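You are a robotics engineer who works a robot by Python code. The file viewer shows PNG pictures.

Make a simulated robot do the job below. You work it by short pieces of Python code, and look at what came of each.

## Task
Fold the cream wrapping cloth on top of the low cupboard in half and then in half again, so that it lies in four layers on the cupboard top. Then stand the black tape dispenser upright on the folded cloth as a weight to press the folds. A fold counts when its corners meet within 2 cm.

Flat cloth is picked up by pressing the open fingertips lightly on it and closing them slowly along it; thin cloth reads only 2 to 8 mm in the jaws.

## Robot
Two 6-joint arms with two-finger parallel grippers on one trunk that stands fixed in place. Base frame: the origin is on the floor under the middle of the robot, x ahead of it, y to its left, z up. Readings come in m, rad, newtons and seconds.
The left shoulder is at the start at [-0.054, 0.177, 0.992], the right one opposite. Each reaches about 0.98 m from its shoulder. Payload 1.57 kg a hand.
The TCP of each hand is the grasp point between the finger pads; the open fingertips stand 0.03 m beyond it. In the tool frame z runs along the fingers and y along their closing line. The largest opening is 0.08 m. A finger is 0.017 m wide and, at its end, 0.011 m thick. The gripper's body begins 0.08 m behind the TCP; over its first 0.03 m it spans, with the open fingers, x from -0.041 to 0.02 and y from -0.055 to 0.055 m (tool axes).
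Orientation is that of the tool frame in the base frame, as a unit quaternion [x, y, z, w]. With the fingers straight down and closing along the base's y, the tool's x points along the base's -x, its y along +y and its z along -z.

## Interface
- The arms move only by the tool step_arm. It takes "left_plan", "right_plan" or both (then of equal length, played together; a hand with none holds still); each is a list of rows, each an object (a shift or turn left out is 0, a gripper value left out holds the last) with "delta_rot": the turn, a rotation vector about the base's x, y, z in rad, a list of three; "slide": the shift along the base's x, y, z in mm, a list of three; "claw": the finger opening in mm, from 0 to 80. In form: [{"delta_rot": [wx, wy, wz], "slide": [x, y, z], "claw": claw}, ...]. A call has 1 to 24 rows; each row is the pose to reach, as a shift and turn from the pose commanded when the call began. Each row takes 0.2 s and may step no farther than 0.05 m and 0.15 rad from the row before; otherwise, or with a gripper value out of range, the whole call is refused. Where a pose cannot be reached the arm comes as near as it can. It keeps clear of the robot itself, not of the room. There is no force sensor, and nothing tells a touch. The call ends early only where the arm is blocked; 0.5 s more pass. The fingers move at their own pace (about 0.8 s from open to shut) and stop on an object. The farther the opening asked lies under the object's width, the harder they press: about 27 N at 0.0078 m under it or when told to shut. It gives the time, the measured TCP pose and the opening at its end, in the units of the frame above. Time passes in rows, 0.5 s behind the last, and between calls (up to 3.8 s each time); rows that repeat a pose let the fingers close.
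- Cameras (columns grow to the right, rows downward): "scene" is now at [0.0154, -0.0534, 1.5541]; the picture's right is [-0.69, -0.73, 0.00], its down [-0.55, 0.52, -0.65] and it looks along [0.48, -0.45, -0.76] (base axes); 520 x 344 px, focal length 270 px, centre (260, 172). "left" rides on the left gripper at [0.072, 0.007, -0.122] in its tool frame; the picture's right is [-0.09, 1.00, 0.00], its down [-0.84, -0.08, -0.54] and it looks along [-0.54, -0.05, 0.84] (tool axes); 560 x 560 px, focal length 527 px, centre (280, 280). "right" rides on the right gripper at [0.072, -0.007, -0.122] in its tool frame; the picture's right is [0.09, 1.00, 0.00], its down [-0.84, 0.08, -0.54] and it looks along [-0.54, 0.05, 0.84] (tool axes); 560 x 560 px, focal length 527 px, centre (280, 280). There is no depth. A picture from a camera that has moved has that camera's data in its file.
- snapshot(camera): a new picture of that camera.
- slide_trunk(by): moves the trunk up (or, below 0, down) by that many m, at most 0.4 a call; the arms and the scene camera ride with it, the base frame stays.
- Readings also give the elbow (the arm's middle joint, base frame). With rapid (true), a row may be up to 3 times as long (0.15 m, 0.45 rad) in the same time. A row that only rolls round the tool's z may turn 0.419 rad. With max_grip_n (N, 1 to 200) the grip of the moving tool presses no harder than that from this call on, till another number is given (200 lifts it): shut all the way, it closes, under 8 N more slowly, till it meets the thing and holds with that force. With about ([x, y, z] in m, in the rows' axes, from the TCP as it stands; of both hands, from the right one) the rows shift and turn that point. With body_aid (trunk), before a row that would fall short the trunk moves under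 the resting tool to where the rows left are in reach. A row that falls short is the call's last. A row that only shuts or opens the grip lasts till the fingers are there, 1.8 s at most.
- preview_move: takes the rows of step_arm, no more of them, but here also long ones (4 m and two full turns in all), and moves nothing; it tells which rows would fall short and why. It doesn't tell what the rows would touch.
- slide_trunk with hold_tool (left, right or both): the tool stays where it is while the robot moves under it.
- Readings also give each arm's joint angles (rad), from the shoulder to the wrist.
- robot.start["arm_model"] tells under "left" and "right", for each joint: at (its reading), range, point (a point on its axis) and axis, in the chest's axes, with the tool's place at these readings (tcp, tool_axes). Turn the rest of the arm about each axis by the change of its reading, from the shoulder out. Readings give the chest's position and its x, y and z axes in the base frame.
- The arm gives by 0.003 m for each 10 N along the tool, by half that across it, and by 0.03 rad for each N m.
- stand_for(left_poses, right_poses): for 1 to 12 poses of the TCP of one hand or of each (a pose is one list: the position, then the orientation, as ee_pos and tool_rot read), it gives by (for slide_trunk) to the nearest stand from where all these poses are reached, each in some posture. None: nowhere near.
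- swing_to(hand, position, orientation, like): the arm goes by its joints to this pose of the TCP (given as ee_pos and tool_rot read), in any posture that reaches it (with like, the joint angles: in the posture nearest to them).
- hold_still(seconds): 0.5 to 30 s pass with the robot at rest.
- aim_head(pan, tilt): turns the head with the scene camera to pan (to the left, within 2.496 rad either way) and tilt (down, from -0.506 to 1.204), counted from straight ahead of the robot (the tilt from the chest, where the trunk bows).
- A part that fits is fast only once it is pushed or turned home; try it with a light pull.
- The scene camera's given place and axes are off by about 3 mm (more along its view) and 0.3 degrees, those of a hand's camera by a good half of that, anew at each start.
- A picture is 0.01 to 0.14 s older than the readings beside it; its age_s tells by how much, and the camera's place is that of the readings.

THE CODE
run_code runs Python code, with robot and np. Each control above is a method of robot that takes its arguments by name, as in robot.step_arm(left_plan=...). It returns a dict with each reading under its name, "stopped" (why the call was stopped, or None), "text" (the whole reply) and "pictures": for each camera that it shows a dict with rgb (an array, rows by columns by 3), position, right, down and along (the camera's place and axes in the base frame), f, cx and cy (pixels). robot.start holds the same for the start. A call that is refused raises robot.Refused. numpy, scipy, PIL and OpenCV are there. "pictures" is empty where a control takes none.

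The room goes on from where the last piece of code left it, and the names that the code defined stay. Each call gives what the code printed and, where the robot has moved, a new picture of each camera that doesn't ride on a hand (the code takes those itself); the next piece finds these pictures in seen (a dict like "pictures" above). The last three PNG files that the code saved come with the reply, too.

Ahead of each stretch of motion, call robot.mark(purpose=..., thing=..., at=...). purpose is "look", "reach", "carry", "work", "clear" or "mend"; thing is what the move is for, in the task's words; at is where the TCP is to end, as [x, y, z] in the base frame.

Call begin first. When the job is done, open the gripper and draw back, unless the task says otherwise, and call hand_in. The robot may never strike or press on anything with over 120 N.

Request:
begin()

```text
The code runs in /workdir/runs/start0.
t: 0.0
left_ee_pos: [0.4456, 0.0, 1.049]
left_tool_rot: [0.001, 1.0, 0.0, 0.0]
left_grip_width: 0.0799
left_joint angles: [-0.37, 0.213, 0.0, 1.543, -0.052, 1.438, 0.374]
left_elbow: [0.0622, 0.1515, 1.3158]
right_ee_pos: [0.2866, -0.4382, 1.0518]
right_tool_rot: [0.0, 1.0, 0.0, 0.0]
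right_grip_width: 0.08
right_joint angles: [0.719, -0.059, 0.0, 1.628, 0.094, 1.464, -0.724]
right_elbow: [-0.0224, -0.1619, 1.3329]
trunk travel left (down, up): [-0.275, 0.053]
chest position: [-0.0838, 0.0002, 0.9971]
chest axes: [[0.9899, 0.0, -0.1418], [0.0, 1.0, 0.0], [0.1418, 0.0, 0.9899]]
head pan, tilt: [-0.757, 0.857]
at 0 s; pictures: scene
```

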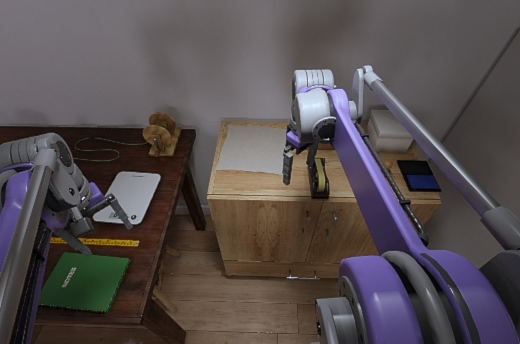

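```python
import numpy as np, cv2
from PIL import Image
print(robot.start.keys())
for k,v in robot.start.items():
    if k not in('pictures',): print(k, v)
def save(p,name,scale=1,crop=None):
    im=Image.fromarray(p['rgb'])
    if crop: im=im.crop(crop)
    if scale!=1: im=im.resize((int(im.width*scale),int(im.height*scale)),Image.LANCZOS)
    im.save(name)
s=robot.snapshot(camera='scene')['pictures']['scene']
print({k:v for k,v in s.items() if k!='rgb'})
save(s,'s.png',3)
r=robot.snapshot(camera='right')['pictures']['right']
print({k:v for k,v in r.items() if k!='rgb'})
save(r,'r.png',2)
l=robot.snapshot(camera='left')['pictures']['left']
save(l,'l.png')
```

```text
dict_keys(['stopped', 'text', 't', 'left_ee_pos', 'left_tool_rot', 'left_grip_width', 'left_joint angles', 'left_elbow', 'right_ee_pos', 'right_tool_rot', 'right_grip_width', 'right_joint angles', 'right_elbow', 'trunk travel left (down, up)', 'chest position', 'chest axes', 'head pan, tilt', 'pictures', 'arm_model'])
stopped None
text t: 0.0
left_ee_pos: [0.4456, 0.0, 1.049]
left_tool_rot: [0.001, 1.0, 0.0, 0.0]
left_grip_width: 0.0799
left_joint angles: [-0.37, 0.213, 0.0, 1.543, -0.052, 1.438, 0.374]
left_elbow: [0.0622, 0.1515, 1.3158]
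right_ee_pos: [0.2866, -0.4382, 1.0518]
right_tool_rot: [0.0, 1.0, 0.0, 0.0]
right_grip_width: 0.08
right_joint angles: [0.719, -0.059, 0.0, 1.628, 0.094, 1.464, -0.724]
right_elbow: [-0.0224, -0.1619, 1.3329]
trunk travel left (down, up): [-0.275, 0.053]
chest position: [-0.0838, 0.0002, 0.9971]
chest axes: [[0.9899, 0.0, -0.1418], [0.0, 1.0, 0.0], [0.1418, 0.0, 0.9899]]
head pan, tilt: [-0.757, 0.857]
t 0.0
left_ee_pos [0.4456, 0.0, 1.049]
left_tool_rot [0.001, 1.0, 0.0, 0.0]
left_grip_width 0.0799
left_joint angles [-0.37, 0.213, 0.0, 1.543, -0.052, 1.438, 0.374]
left_elbow [0.0622, 0.1515, 1.3158]
right_ee_pos [0.2866, -0.4382, 1.0518]
right_tool_rot [0.0, 1.0, 0.0, 0.0]
right_grip_width 0.08
right_joint angles [0.719, -0.059, 0.0, 1.628, 0.094, 1.464, -0.724]
right_elbow [-0.0224, -0.1619, 1.3329]
trunk travel left (down, up) [-0.275, 0.053]
chest position [-0.0838, 0.0002, 0.9971]
chest axes [[0.9899, 0.0, -0.1418], [0.0, 1.0, 0.0], [0.1418, 0.0, 0.9899]]
head pan, tilt [-0.757, 0.857]
arm_model {'left': {'at': [-0.37053, 0.21223, 0.0, 1.54339, -0.05184, 1.43815, 0.37402], 'range': [[-2.25147, 2.25147], [-0.90757, 1.46608], [0.0, 0.0], [0.48869, 2.9147], [-2.86234, 2.86234], [-2.00713, 2.00713], [-3.00197, 3.00197]], 'point': [[0.03, 0.1766, -0.1619], [0.03, 0.1766, 0.0], [0.0502, 0.1687, 0.1007], [0.0974, 0.1504, 0.3355], [0.3926, 0.0357, 0.3442], [0.4858, -0.0005, 0.3442], [0.495, -0.0005, 0.2798]], 'axis': [[0.0, 0.0, 1.0], [0.0, 0.0, 0.0], [0.0, 0.0, 0.0], [0.0, 0.0, 0.0], [-0.9322, 0.3621, 0.0], [0.3616, 0.9309, 0.0518], [-0.1419, 0.0, 0.9899]], 'slides': [False, False, False, False, False, False, False], 'tcp': [0.517, -0.0005, 0.1264], 'tool_axes': [[-0.9899, 0.0, -0.1419], [0.0, 1.0, 0.0], [0.1419, 0.0, -0.9899]]}, 'right': {'at': [0.71908, -0.05899, 0.0, 1.62839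, 0.09407, 1.46381, -0.72414], 'range': [[-2.25147, 2.25147], [-0.90757, 1.46608], [0.0, 0.0], [0.48869, 2.9147], [-2.86234, 2.86234], [-2.00713, 2.00713], [-3.00197, 3.00197]], 'point': [[0.03, -0.1766, -0.1619], [0.03, -0.1766, 0.0], [0.0254, -0.1726, 0.1028], [0.0148, -0.1632, 0.3426], [0.2527, -0.3716, 0.3244], [0.328, -0.4374, 0.3244], [0.3372, -0.4374, 0.26]], 'axis': [[0.0, 0.0, -1.0], [0.0, 0.0, 0.0], [0.0, 0.0, 0.0], [0.0, 0.0, 0.0], [0.7524, -0.6588, 0.0], [0.6558, 0.749, 0.094], [0.1419, -0.0001, -0.9899]], 'slides': [False, False, False, False, False, False, False], 'tcp': [0.3592, -0.4374, 0.1066], 'tool_axes': [[-0.9899, 0.0, -0.1419], [0.0, 1.0, -0.0001], [0.1419, -0.0001, -0.9899]]}}
{'position': array([ 0.0154, -0.0534,  1.5541]), 'right': array([-0.6869, -0.7268,  0.    ]), 'down': array([-0.5497,  0.5196, -0.6541]), 'along': array([ 0.4754, -0.4493, -0.7564]), 'f': 270.2, 'cx': 260.0, 'cy': 172.0, 'age_s': 0.03}
{'position': array([ 0.2152, -0.4431,  1.1732]), 'right': array([-0.0928,  0.9956, -0.0014]), 'down': array([0.836 , 0.0786, 0.543 ]), 'along': array([ 0.5408,  0.0493, -0.8397]), 'f': 526.7, 'cx': 280.0, 'cy': 280.0, 'age_s': 0.029}
at 0 s; pictures: s.png, r.png, l.png
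```

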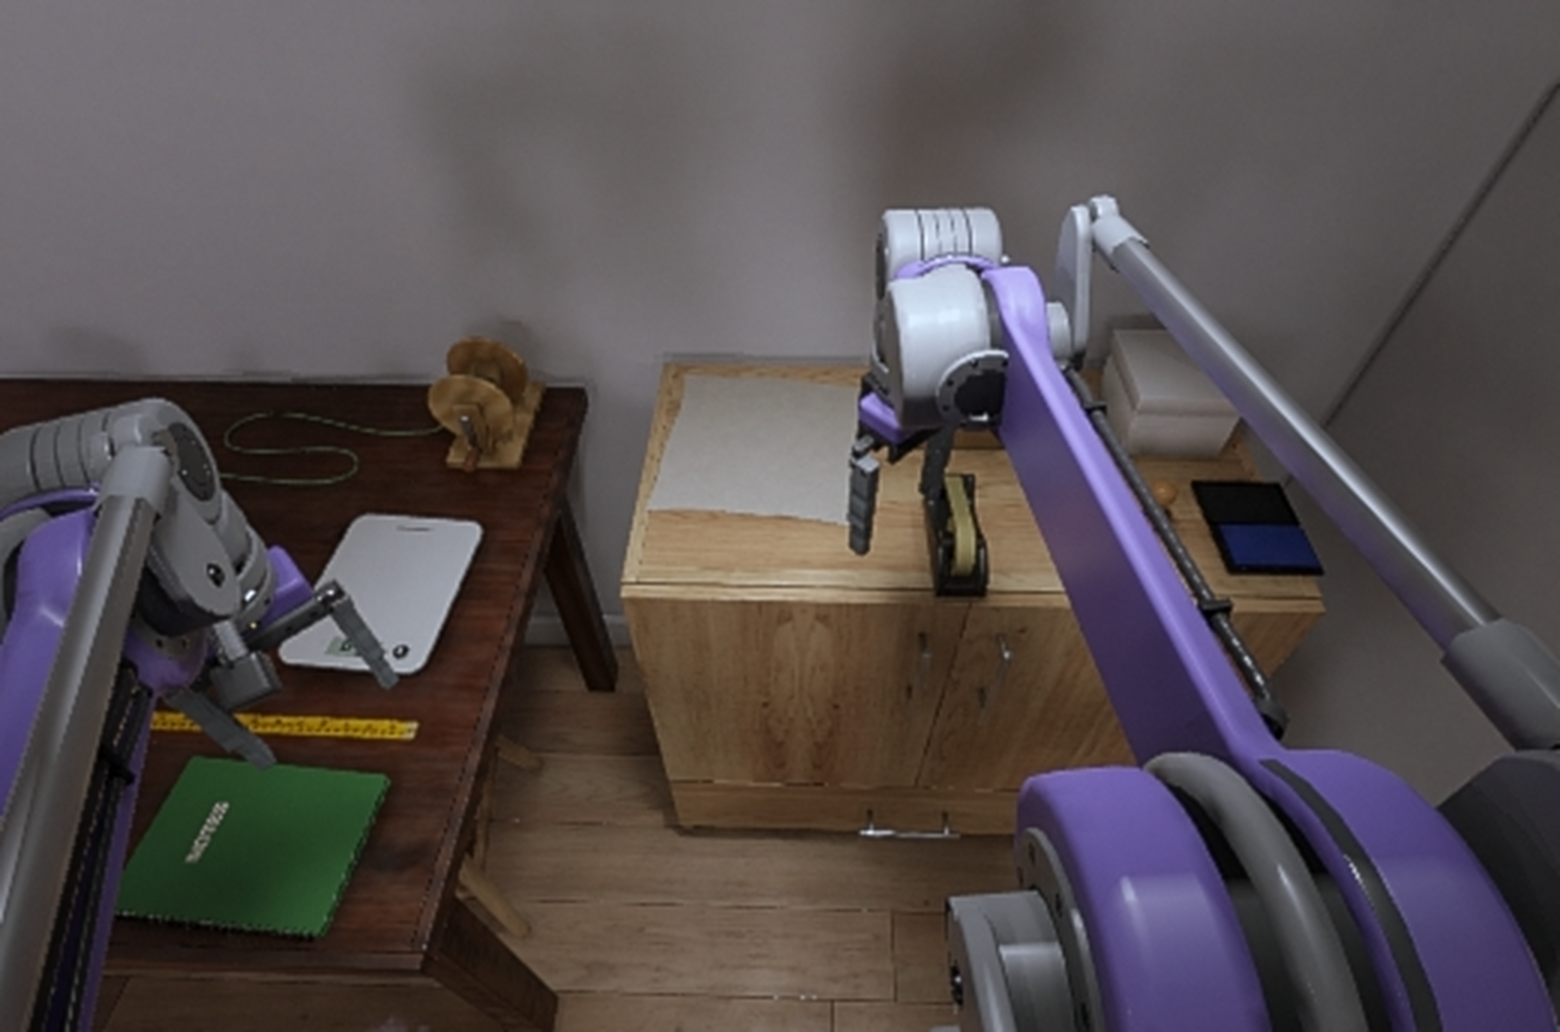

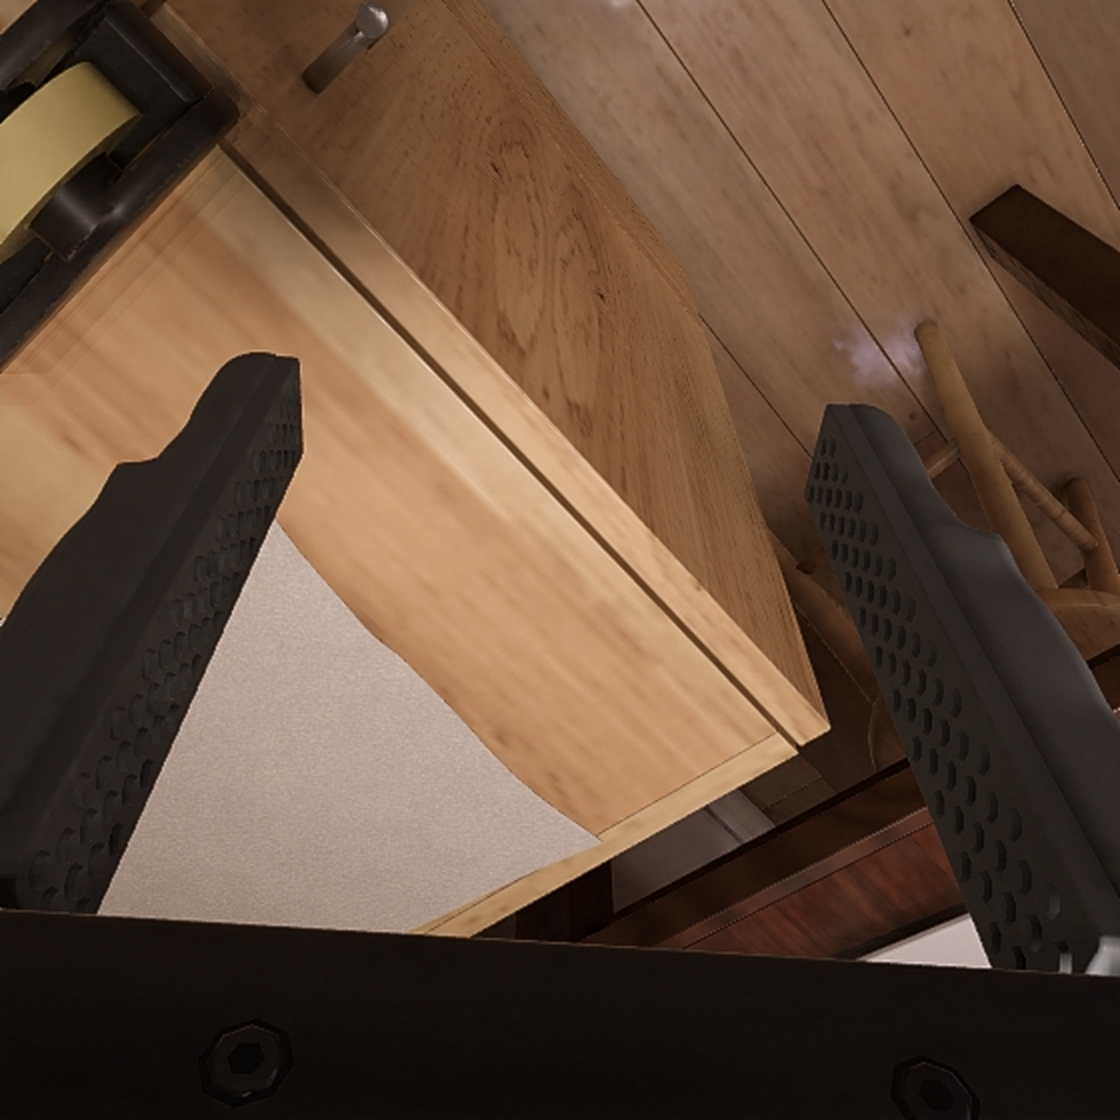

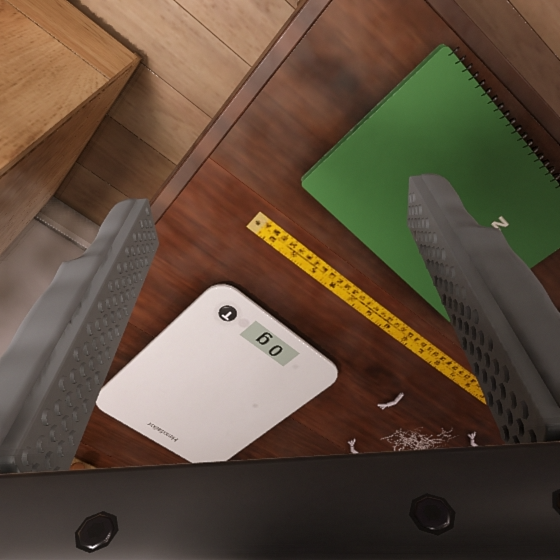

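```python
def ray(p,u,v):
    d=np.array(p['along'])+np.array(p['right'])*(u-p['cx'])/p['f']+np.array(p['down'])*(v-p['cy'])/p['f']
    return np.array(p['position']),d/np.linalg.norm(d)
def tri(*obs):
    A=np.zeros((3,3));b=np.zeros(3);R=[]
    for p,u,v in obs:
        o,d=ray(p,u,v);M=np.eye(3)-np.outer(d,d);A+=M;b+=M@o;R.append((o,M))
    x=np.linalg.solve(A,b)
    return x.round(4),[round(float(np.linalg.norm(M@(x-o))),4) for o,M in R]
def onz(p,u,v,z):
    o,d=ray(p,u,v);return o+d*(z-o[2])/d[2]
def proj(p,x):
    d=np.array(x)-p['position'];z=d@p['along']
    return np.array([p['cx']+p['f']*(d@p['right'])/z,p['cy']+p['f']*(d@p['down'])/z])
s0,r0,l0=s,r,l
print(tri((s,216,169.7),(r,300.5,420)))
print(tri((s,622/3,594/3),(r,829/2,728/2),(l,142,58)))
print(tri((s,622/3,594/3),(r,829/2,728/2)))
save(s,'s.png',8,(195,105,355,215))
save(s,'s2.png',8,(290,95,450,205))
```

```text
(array([ 0.6028, -0.3861,  0.814 ]), [0.0033, 0.0033])
(array([ 0.4969, -0.2248,  0.7888]), [0.0692, 0.0747, 0.1405])
(array([ 0.5269, -0.2897,  0.807 ]), [0.0035, 0.0035])
at 0 s; pictures: s.png, s2.png
```

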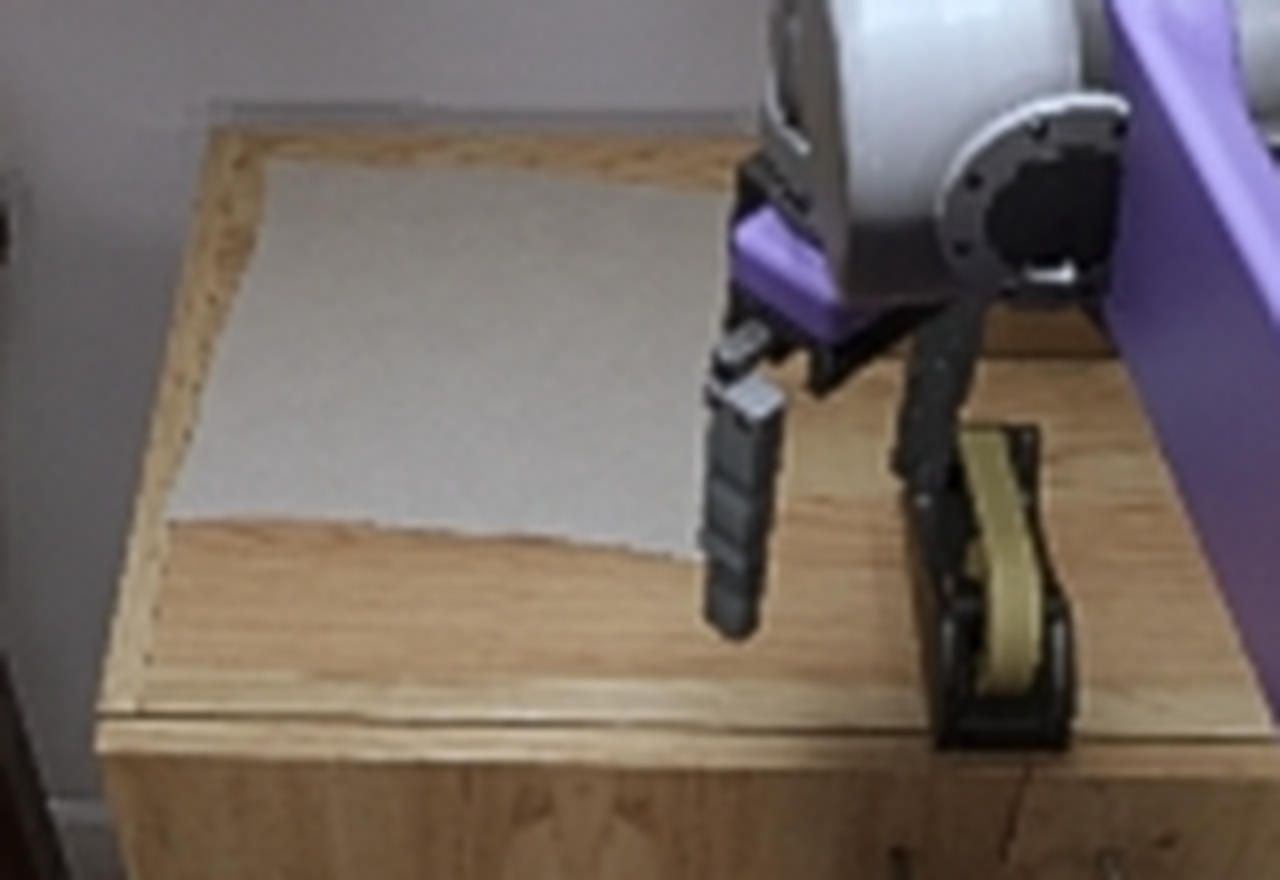

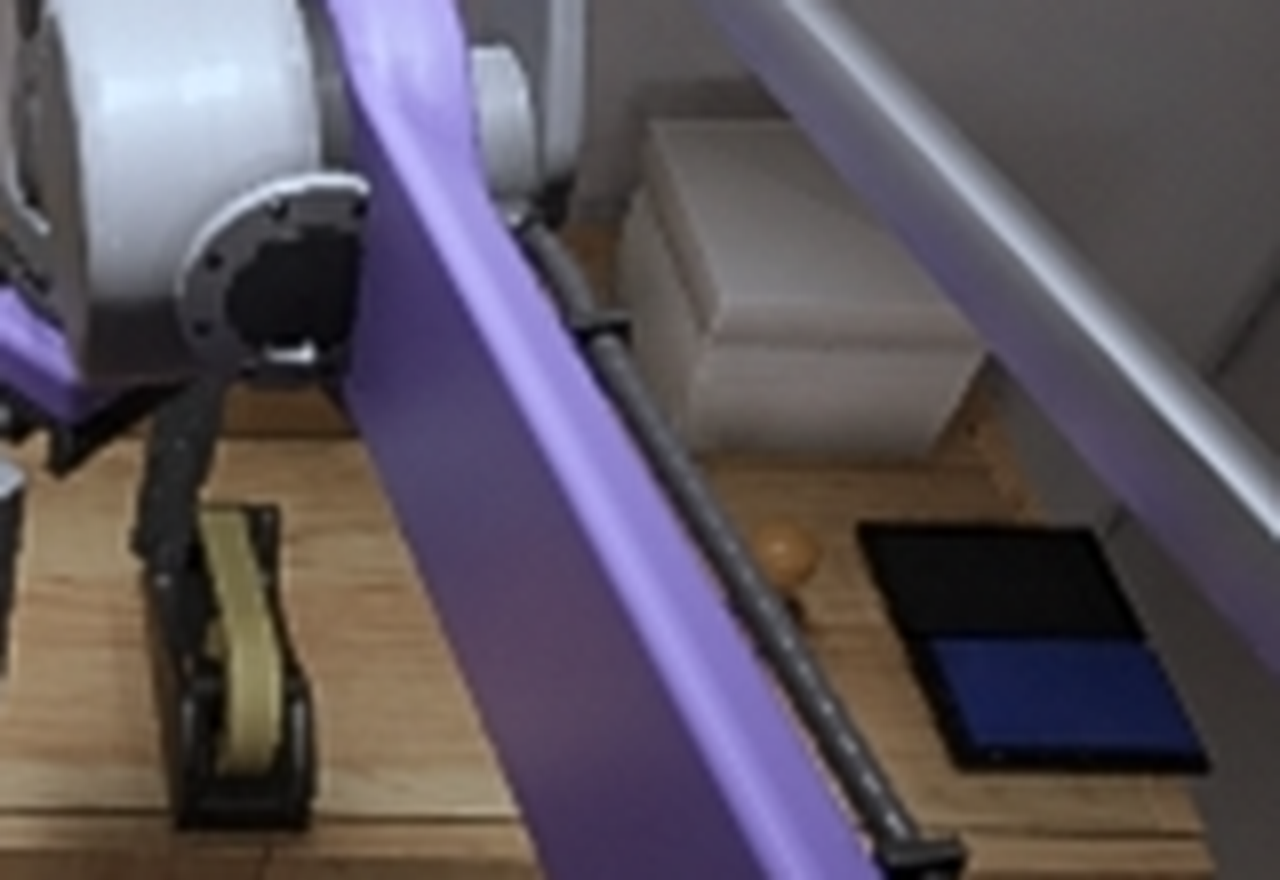

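```python
Z=0.81
def sc(u,v): return (195+u/8-0.5+0.0625,105+v/8-0.5+0.0625)
for name,uv in dict(cFL=(268,160),cNL=(166,520),cNR=(700,560),cFR=(728,190),cupFL=(215,130),cupNL=(96,752),cupNL2=(98,715),cupN=(1270,777),cupF=(750,142),disp1=(938,748),disp2=(1068,748),box=(1120,358)).items():
    print(name,onz(s,*sc(*uv),Z).round(3))
for name,uv in dict(cNL=(601,840),edge=(278,518),e2=(0,620),cup=(829,728),cup2=(250,112),c3=(415,932),disp=(222,140),disp2=(0,370)).items():
    print(name,onz(r,uv[0]/2,uv[1]/2,Z).round(3))
print(proj(l,[0.527,-0.29,0.81]),proj(l,[0.527,-0.29,0.0]))
print(tri((s,*sc(166,520)),(r,300.5,420)))
print(tri((s,*sc(96,752)),(r,829/2,728/2)))
print(tri((s,*sc(98,715)),(r,796/2,751/2)))
```

```text
cFL [ 0.773 -0.581  0.81 ]
cNL [ 0.604 -0.384  0.81 ]
cNR [ 0.419 -0.545  0.81 ]
cFR [ 0.586 -0.742  0.81 ]
cupFL [ 0.813 -0.576  0.81 ]
cupNL [ 0.521 -0.284  0.81 ]
cupNL2 [ 0.536 -0.296  0.81 ]
cupN [ 0.175 -0.631  0.81 ]
cupF [ 0.606 -0.78   0.81 ]
disp1 [ 0.279 -0.542  0.81 ]
disp2 [ 0.242 -0.582  0.81 ]
box [ 0.368 -0.789  0.81 ]
cNL [ 0.612 -0.386  0.81 ]
edge [ 0.44  -0.536  0.81 ]
e2 [ 0.502 -0.657  0.81 ]
cup [ 0.529 -0.291  0.81 ]
cup2 [ 0.287 -0.537  0.81 ]
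c3 [ 0.691 -0.477  0.81 ]
disp [ 0.297 -0.547  0.81 ]
disp2 [ 0.386 -0.635  0.81 ]
[-88.79805533 221.25592641] [143.86160661  44.46739855]
(array([ 0.6069, -0.3857,  0.8109]), [0.0028, 0.0028])
(array([ 0.5301, -0.2879,  0.8027]), [0.0038, 0.0038])
(array([ 0.5453, -0.3001,  0.803 ]), [0.004, 0.004])
at 0 s; pictures: none, as the robot has not moved
```

```python
from scipy.spatial.transform import Rotation as Rot
O=np.array([0.529,-0.291,0]); A=np.array([-0.7133,-0.7009,0]); B=np.array([0.7009,-0.7133,0]); UP=np.array([0,0,1.])
def W(a,b,z): return O+a*A+b*B+z*UP
def AB(p): p=np.array(p); return np.array([(p-O)@A,(p-O)@B,p[2]])
def toolR(zdir,ydir):
    z=np.array(zdir,float);z/=np.linalg.norm(z);y=np.array(ydir,float);y=y-z*(y@z);y/=np.linalg.norm(y);x=np.cross(y,z)
    return Rot.from_matrix(np.c_[x,y,z])
def pose(p,R): return [float(v) for v in p]+[float(v) for v in R.as_quat()]
def tiltR(t,yd=-A,d=B):
    t=np.radians(t);return toolR(-UP*np.cos(t)+d*np.sin(t),yd)
pts=dict(NL=(0.025,0.135),NM=(0.14,0.125),NR=(0.25,0.12),ML=(0.03,0.25),MR=(0.255,0.24),FL=(0.035,0.365),FM=(0.15,0.36),FR=(0.26,0.355))
print(robot.stand_for(right_poses=[pose(W(0.14,0.125,0.84),tiltR(0))]))
```

```text
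{'stopped': None, 'text': 'by: 0.0', 'by': 0.0, 'pictures': {}}
at 0 s; pictures: scene
```

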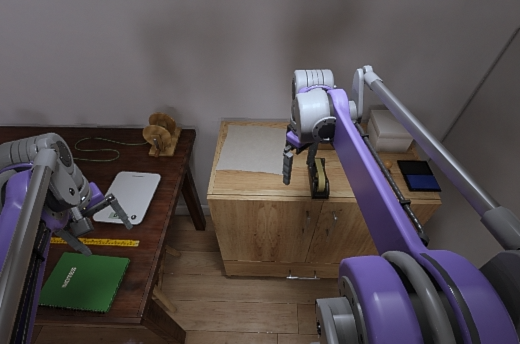

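```python
SH=dict(right=np.array([-0.054,-0.177,0]),left=np.array([-0.054,0.177,0]))
for hand in ('right','left'):
    print(hand)
    for n,(a,b) in pts.items():
        out=[]
        for t in (0,15,30,45,60):
            p=W(a,b,0.81); d=p-SH[hand]; d[2]=0; d/=np.linalg.norm(d)
            R=tiltR(t,yd=np.cross(UP,d),d=d)
            p=p-R.apply([0,0,0.03])
            out.append(robot.stand_for(**{hand+'_poses':[pose(p,R)]})['by'])
        print(n,W(a,b,0.81).round(3),out)
```

```text
right
NL [ 0.606 -0.405  0.81 ] [0.0, 0.0, 0.0, 0.0, 0.0]
NM [ 0.517 -0.478  0.81 ] [0.0, 0.0, 0.0, 0.0, 0.0]
NR [ 0.435 -0.552  0.81 ] [0.0, 0.0, 0.0, 0.0, 0.0]
ML [ 0.683 -0.49   0.81 ] [None, None, 0.0, 0.0, 0.0]
MR [ 0.515 -0.641  0.81 ] [None, 0.0, 0.0, 0.0, 0.0]
FL [ 0.76  -0.576  0.81 ] [None, None, None, None, 0.0]
FM [ 0.674 -0.653  0.81 ] [None, None, None, 0.0, 0.0]
FR [ 0.592 -0.726  0.81 ] [None, None, None, 0.0, 0.0]
left
NL [ 0.606 -0.405  0.81 ] [None, None, None, 0.0, 0.0]
NM [ 0.517 -0.478  0.81 ] [None, None, None, 0.0, 0.0]
NR [ 0.435 -0.552  0.81 ] [None, None, None, 0.0, 0.0]
ML [ 0.683 -0.49   0.81 ] [None, None, None, None, None]
MR [ 0.515 -0.641  0.81 ] [None, None, None, None, None]
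FL [ 0.76  -0.576  0.81 ] [None, None, None, None, None]
FM [ 0.674 -0.653  0.81 ] [None, None, None, None, None]
FR [ 0.592 -0.726  0.81 ] [None, None, None, None, None]
at 0 s; pictures: scene
```

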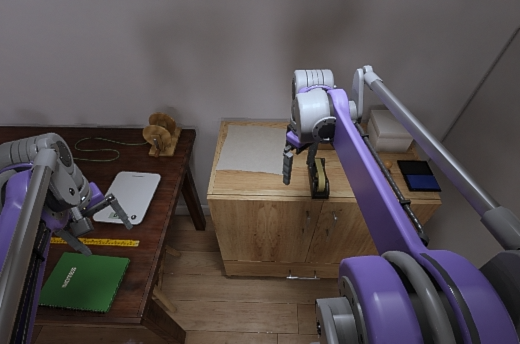

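```python
def rect(p,z=0.81,a0=-0.1,a1=0.55,b0=-0.1,b1=0.45,res=0.0005,grid=True):
    aa,bb=np.meshgrid(np.arange(a0,a1,res),np.arange(b1,b0,-res))
    P=O+aa[...,None]*A+bb[...,None]*B+z*UP
    d=P-p['position'];zz=d@p['along']
    u=p['cx']+p['f']*(d@p['right'])/zz;v=p['cy']+p['f']*(d@p['down'])/zz
    u[zz<=0]=-10
    im=cv2.remap(p['rgb'],(u-0.5).astype(np.float32),(v-0.5).astype(np.float32),cv2.INTER_CUBIC)
    im=np.ascontiguousarray(im)
    if grid:
        ov=im.copy()
        for a in np.arange(np.ceil(a0/0.05)*0.05,a1,0.05):
            x=int(round((a-a0)/res));cv2.line(ov,(x,0),(x,im.shape[0]),(0,255,255),1);cv2.putText(im,'%.2f'%a,(x+2,12),0,0.4,(0,255,255),1);cv2.putText(ov,'%.2f'%a,(x+2,12),0,0.4,(0,255,255),1)
        for b in np.arange(np.ceil(b0/0.05)*0.05,b1,0.05):
            y=int(round((b1-b)/res));cv2.line(ov,(0,y),(im.shape[1],y),(0,255,255),1);cv2.putText(im,'%.2f'%b,(2,y-2),0,0.4,(0,255,255),1);cv2.putText(ov,'%.2f'%b,(2,y-2),0,0.4,(0,255,255),1)
        im=cv2.addWeighted(im,0.7,ov,0.3,0)
    return im
Image.fromarray(rect(s0)).save('a.png');Image.fromarray(rect(r0)).save('b.png')
save(r0,'c.png',5,(110,240,330,480))
```

```text
at 0 s; pictures: a.png, b.png, c.png
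```

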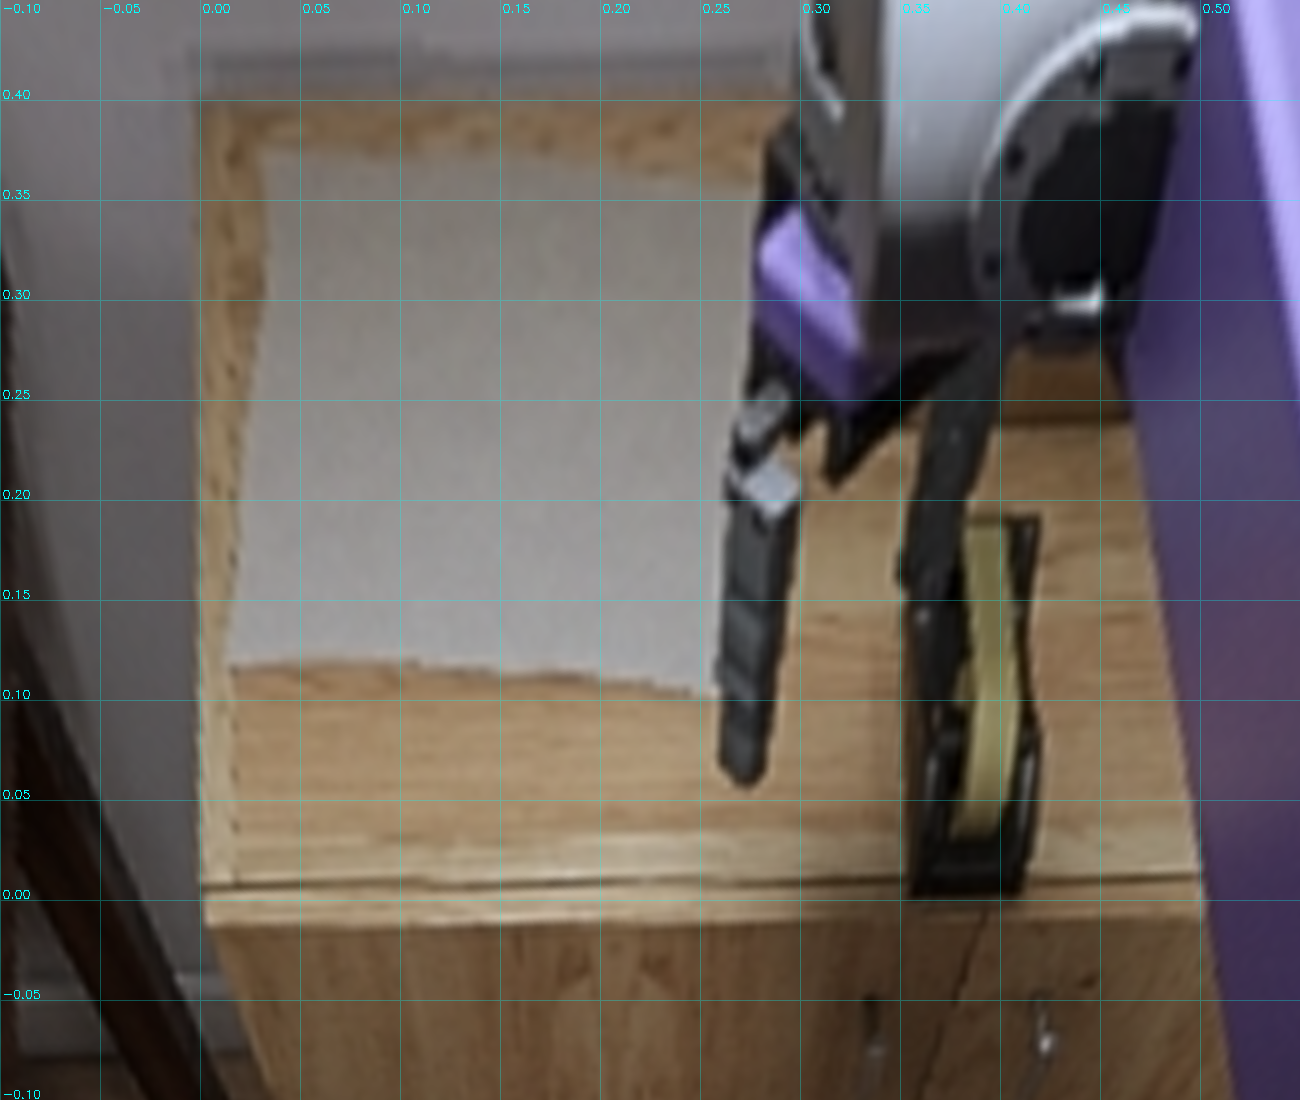

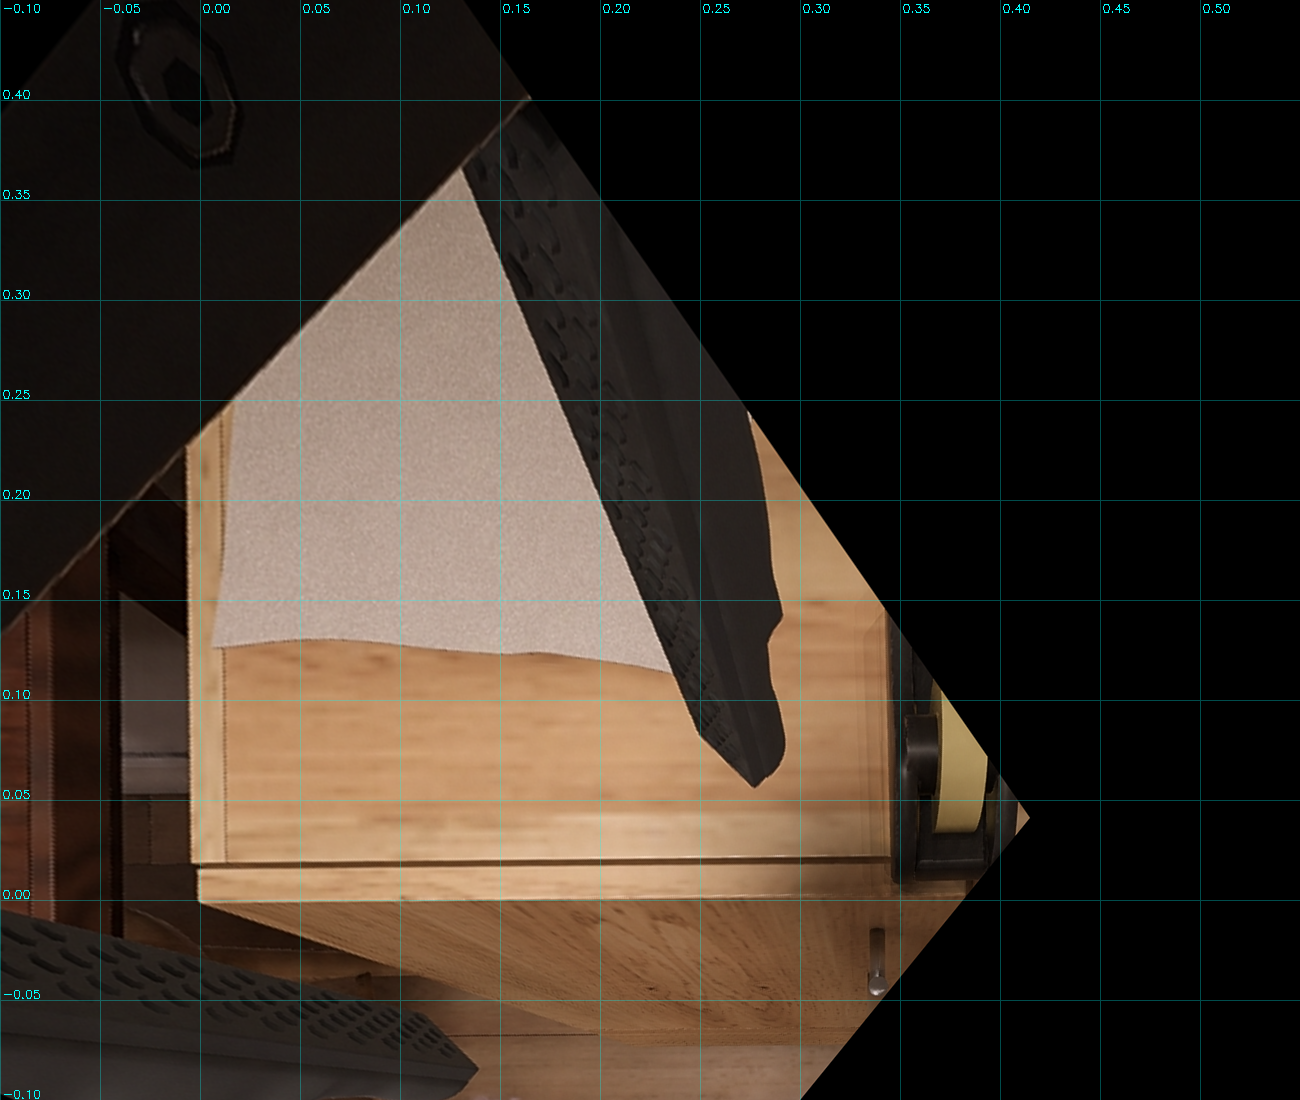

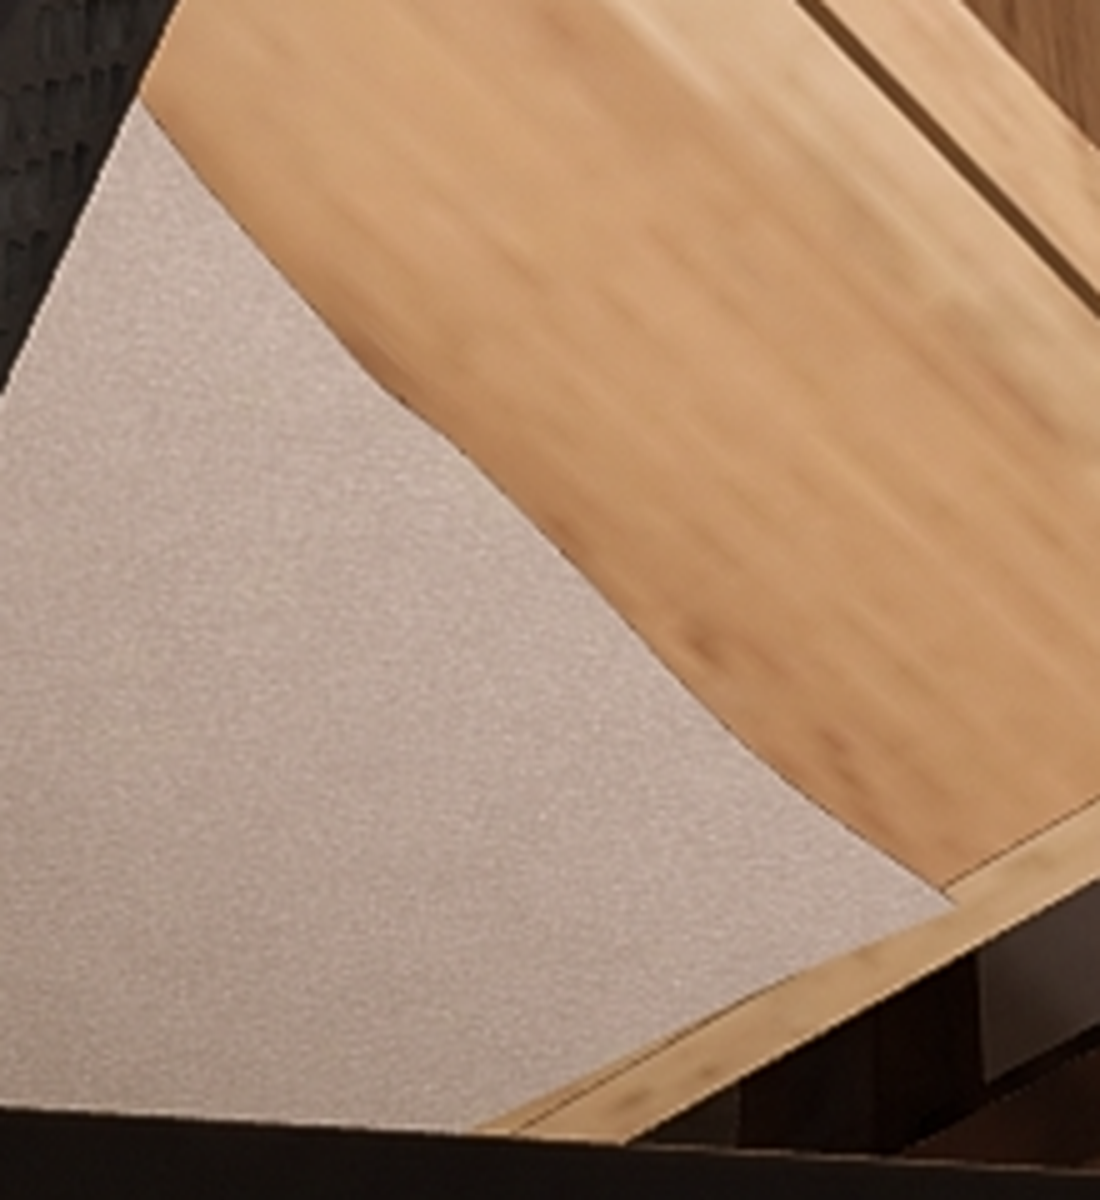

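```python
save(s0,'s.png',7,(0,125,160,275))
def tR(t,psi,camtop=True):
    # tilt t (deg) from straight down toward heading psi (deg from +b toward +a); closing line horizontal
    d=np.cos(np.radians(psi))*B+np.sin(np.radians(psi))*A
    y=np.cross(UP,d)
    return tiltR(t,yd=(-y if camtop else y),d=d)
print(tR(45,0).as_matrix().round(2))
def tcp_from_tip(tip,R): return np.array(tip)-R.apply([0,0,0.03])
for hand,(a,b) in (('left',(0.138,0.145)),('right',(0.156,0.35))):
  for top in (True,False):
    print(hand,'camtop',top)
    for psi in (-35,-25,-15,-5,5,15,25,35):
        out=[]
        for t in (30,35,40,45,50,55,60):
            R=tR(t,psi,top);p=tcp_from_tip(W(a,b,0.812),R)
            out.append(robot.stand_for(**{hand+'_poses':[pose(p,R)]})['by'])
        print(psi,out)
```

```text
[[ 0.5  -0.71  0.5 ]
 [-0.5  -0.7  -0.5 ]
 [ 0.71  0.   -0.71]]
left camtop True
-35 [None, None, None, None, None, None, None]
-25 [None, None, None, None, None, 0.0, 0.0]
-15 [None, None, None, None, 0.0, 0.0, 0.0]
-5 [None, None, None, 0.0, 0.0, 0.0, 0.0]
5 [None, None, None, None, None, None, 0.0]
15 [None, None, None, 0.0, 0.0, 0.0, 0.0]
25 [None, None, None, None, 0.0, 0.0, 0.0]
35 [None, None, None, None, None, None, 0.0]
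left camtop False
-35 [None, None, None, None, None, None, None]
-25 [None, None, None, None, None, 0.0, 0.0]
-15 [None, None, None, None, 0.0, 0.0, 0.0]
-5 [None, None, None, 0.0, 0.0, 0.0, 0.0]
5 [None, None, None, 0.0, 0.0, 0.0, 0.0]
15 [None, None, None, 0.0, 0.0, 0.0, 0.0]
25 [None, None, None, None, 0.0, 0.0, 0.0]
35 [None, None, None, None, None, None, 0.0]
right camtop True
-35 [None, None, 0.0, 0.0, 0.0, 0.0, 0.0]
-25 [None, 0.0, 0.0, 0.0, 0.0, 0.0, 0.0]
-15 [None, None, None, 0.0, 0.0, 0.0, 0.0]
-5 [None, 0.0, 0.0, 0.0, 0.0, 0.0, 0.0]
5 [None, None, 0.0, 0.0, 0.0, 0.0, 0.0]
15 [None, None, 0.0, 0.0, 0.0, 0.0, 0.0]
25 [None, None, None, None, 0.0, 0.0, 0.0]
35 [None, None, None, None, None, None, None]
right camtop False
-35 [None, None, 0.0, 0.0, 0.0, 0.0, 0.0]
-25 [None, 0.0, 0.0, 0.0, 0.0, 0.0, 0.0]
-15 [None, 0.0, 0.0, 0.0, 0.0, 0.0, 0.0]
-5 [None, 0.0, 0.0, 0.0, 0.0, 0.0, 0.0]
5 [None, None, 0.0, 0.0, 0.0, 0.0, 0.0]
15 [None, None, 0.0, 0.0, 0.0, 0.0, 0.0]
25 [None, None, None, None, 0.0, 0.0, 0.0]
35 [None, None, None, None, None, None, None]
at 0 s; pictures: scene, s.png
```

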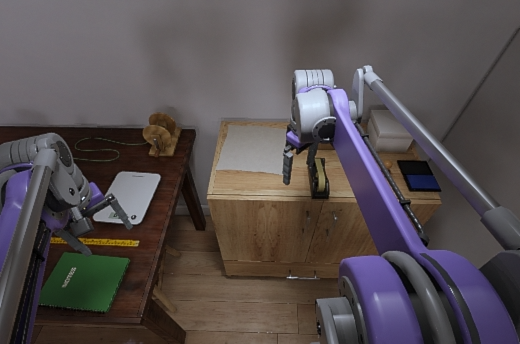

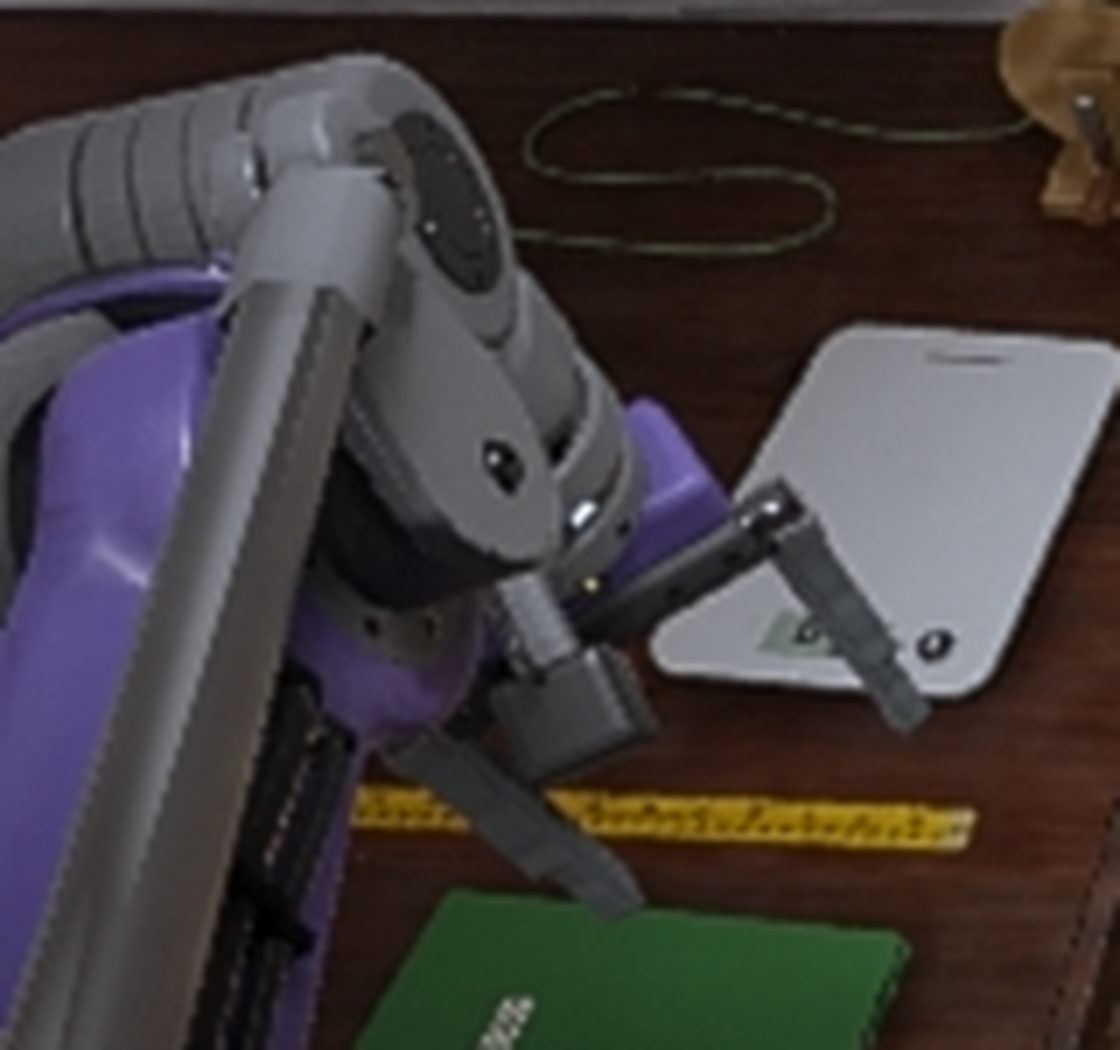

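```python
im=rect(r0,a0=0.0,a1=0.24,b0=0.10,b1=0.15,res=0.0002,grid=False).astype(float)
f=(im[...,2]/(im[...,0]+1))
from scipy.ndimage import gaussian_filter
f=gaussian_filter(f,(1,4))
ys=[]
for x in range(f.shape[1]):
    c=f[:,x];hi=c[:40].mean();lo=c[-40:].mean();ys.append(((c-lo)/(hi-lo+1e-9)).clip(0,1).sum())
ys=np.array(ys)
can=np.full((600,1200,3),255,np.uint8)
for x in range(40,1160): cv2.circle(can,(x,int((ys[x]-80)*5)),1,(0,0,0),-1)
for a in np.arange(0,0.24,0.02): cv2.line(can,(int(a/0.0002),0),(int(a/0.0002),600),(200,200,255),1)
Image.fromarray(can).save('a.png')

st=robot.start
CMD={h:(np.array(st[h+'_ee_pos']),Rot.from_quat(st[h+'_tool_rot'])) for h in('left','right')}
def rows(hand,poses,claws=None):
    p0,R0=CMD[hand];out=[]
    for i,(p,R) in enumerate(poses):
        r={'slide':[float(v) for v in (np.array(p)-p0)*1000],'delta_rot':[float(v) for v in (R*R0.inv()).as_rotvec()]}
        if claws is not None and claws[i] is not None: r['claw']=float(claws[i])
        out.append(r)
    return out
for pl,pr in ((5,4),(10,-3),(12,-8),(15,-15),(20,-25)):
    RL=tR(50,pl,False);RR=tR(42,pr,False)
    L=[(tcp_from_tip(W(0.138,0.145,0.90),RL),RL),(tcp_from_tip(W(0.138,0.145,0.812),RL),RL),(tcp_from_tip(W(0.138,0.145,0.97),RL),RL)]
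    Rr=[(tcp_from_tip(W(0.156,0.35,0.90),RR),RR),(tcp_from_tip(W(0.156,0.35,0.812),RR),RR),(tcp_from_tip(W(0.156,0.35,0.97),RR),RR)]
    print(pl,pr,robot.preview_move(left_plan=rows('left',L),right_plan=rows('right',Rr))['text'])
```

```text
5 4 every row is in reach
10 -3 every row is in reach
12 -8 every row is in reach
15 -15 every row is in reach
20 -25 every row is in reach
at 0 s; pictures: scene, a.png
```

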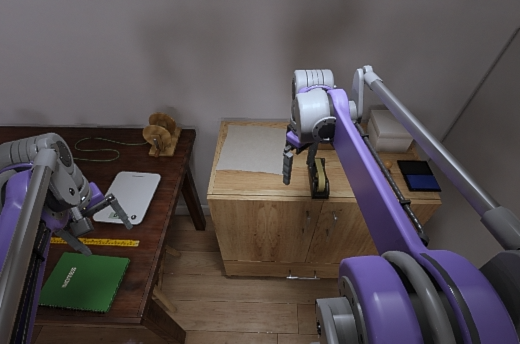

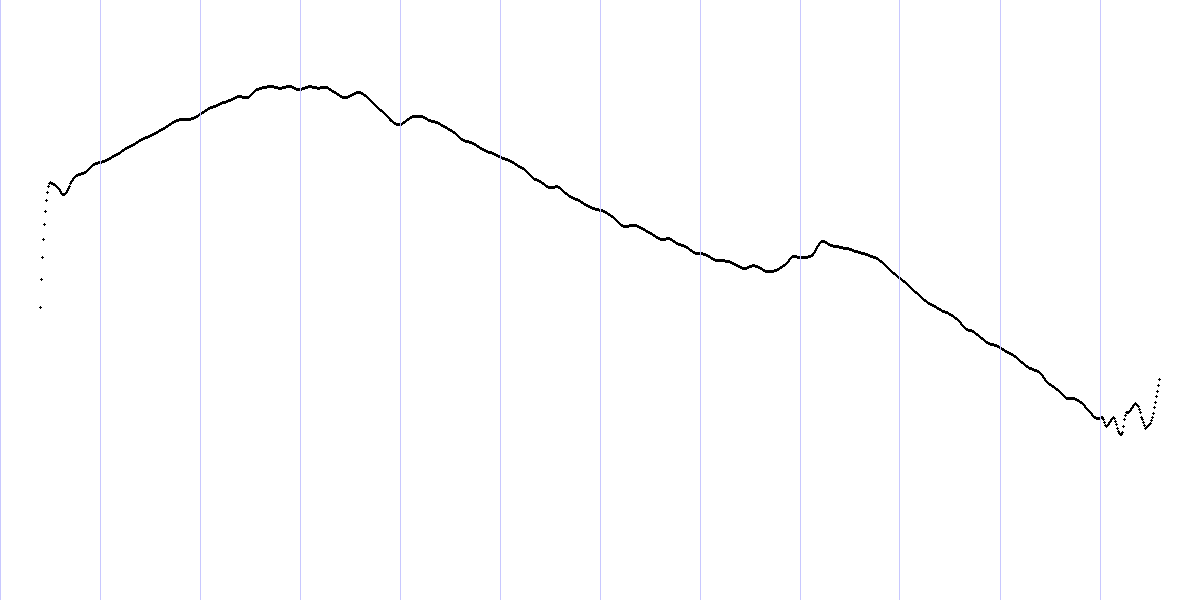

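```python
from scipy.spatial.transform import Slerp
from scipy.interpolate import PchipInterpolator
CLAW=dict(left=80.,right=80.)
def path(hand,wps,n,claw=None,ease=True):
    # smooth path from the commanded pose through waypoints, n rows
    ps=np.array([CMD[hand][0]]+[w[0] for w in wps]);Rs=Rot.concatenate([CMD[hand][1]]+[w[1] for w in wps])
    seg=np.array([max(np.linalg.norm(ps[i+1]-ps[i]),(Rs[i+1]*Rs[i].inv()).magnitude()/3,1e-5) for i in range(len(wps))])
    k=np.r_[0,np.cumsum(seg)]/seg.sum();k[-1]=1
    u=np.arange(1,n+1)/n
    if ease: u=0.5*u+0.5*(3*u**2-2*u**3)
    u=np.clip(u,0,1)
    P=PchipInterpolator(k,ps)(u) if len(wps)>1 else ps[0]+u[:,None]*(ps[1]-ps[0])
    RR=Slerp(k,Rs)(u)
    cl=None if claw is None else list(CLAW[hand]+(claw-CLAW[hand])*np.arange(1,n+1)/n)
    return [(P[i],RR[i]) for i in range(n)],cl
LAST={}
def report(res,hands=('left','right')):
    print('stopped',res['stopped'],'t',res['t'],'chest',res.get('chest position'))
    for h in hands:
        p=np.array(res[h+'_ee_pos']);R=Rot.from_quat(res[h+'_tool_rot'])
        print(h,'tip ab',AB(p+R.apply([0,0,0.03])).round(4),'err mm',((AB(p)-AB(CMD[h][0]))*1000).round(1),'rot err',round((R*CMD[h][1].inv()).magnitude(),3),'grip',res[h+'_grip_width'],'q',res[h+'_joint angles'])
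def play(left=None,right=None,preview=False,**kw):
    args={}
    for h,pl in(('left',left),('right',right)):
        if pl: args[h+'_plan']=rows(h,*pl)
    if preview: print(robot.preview_move(**args)['text']);return
    res=robot.step_arm(**args,**kw)
    for h,pl in(('left',left),('right',right)):
        if pl:
            CMD[h]=pl[0][-1]
            if pl[1] is not None: CLAW[h]=[c for c in pl[1] if c is not None][-1]
    LAST['r']=res;report(res)
    if res['stopped']: print(res['text'])
    return res
def tip(a,b,z,R): return (tcp_from_tip(W(a,b,z),R),R)
def snap(c): return robot.snapshot(camera=c)['pictures'][c]
RR1=tR(5,-5,False);RL1=tR(20,10,False)
pr=path('right',[tip(0.165,0.125,1.03,RR1)],9);pl=path('left',[tip(0.0,-0.06,0.99,RL1)],9)
play(pl,pr,preview=True)
robot.mark(purpose='reach',thing='cream wrapping cloth',at=[float(v) for v in tcp_from_tip(W(0.156,0.35,0.81),tR(42,-8,False))])
play(pl,pr)
r1=snap('right');l1=snap('left');s1=snap('scene')
save(r1,'r.png',2);save(l1,'l.png',2);save(s1,'s.png',3)
```

```text
every row is in reach
stopped None t 2.3 chest [-0.0838, -0.0, 0.997]
left tip ab [ 0.0016 -0.0581  0.9905] err mm [1.7 1.9 0.5] rot err 0.004 grip 0.0799 q [-0.665, 0.49, 0.0, 1.58, 0.021, 1.127, -0.33]
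right tip ab [0.1644 0.1253 1.0298] err mm [-0.6  0.2 -0.2] rot err 0.003 grip 0.08 q [0.557, 0.504, 0.0, 1.386, 0.065, 1.363, 0.147]
at 2 s; pictures: scene, r.png, l.png, s.png
```

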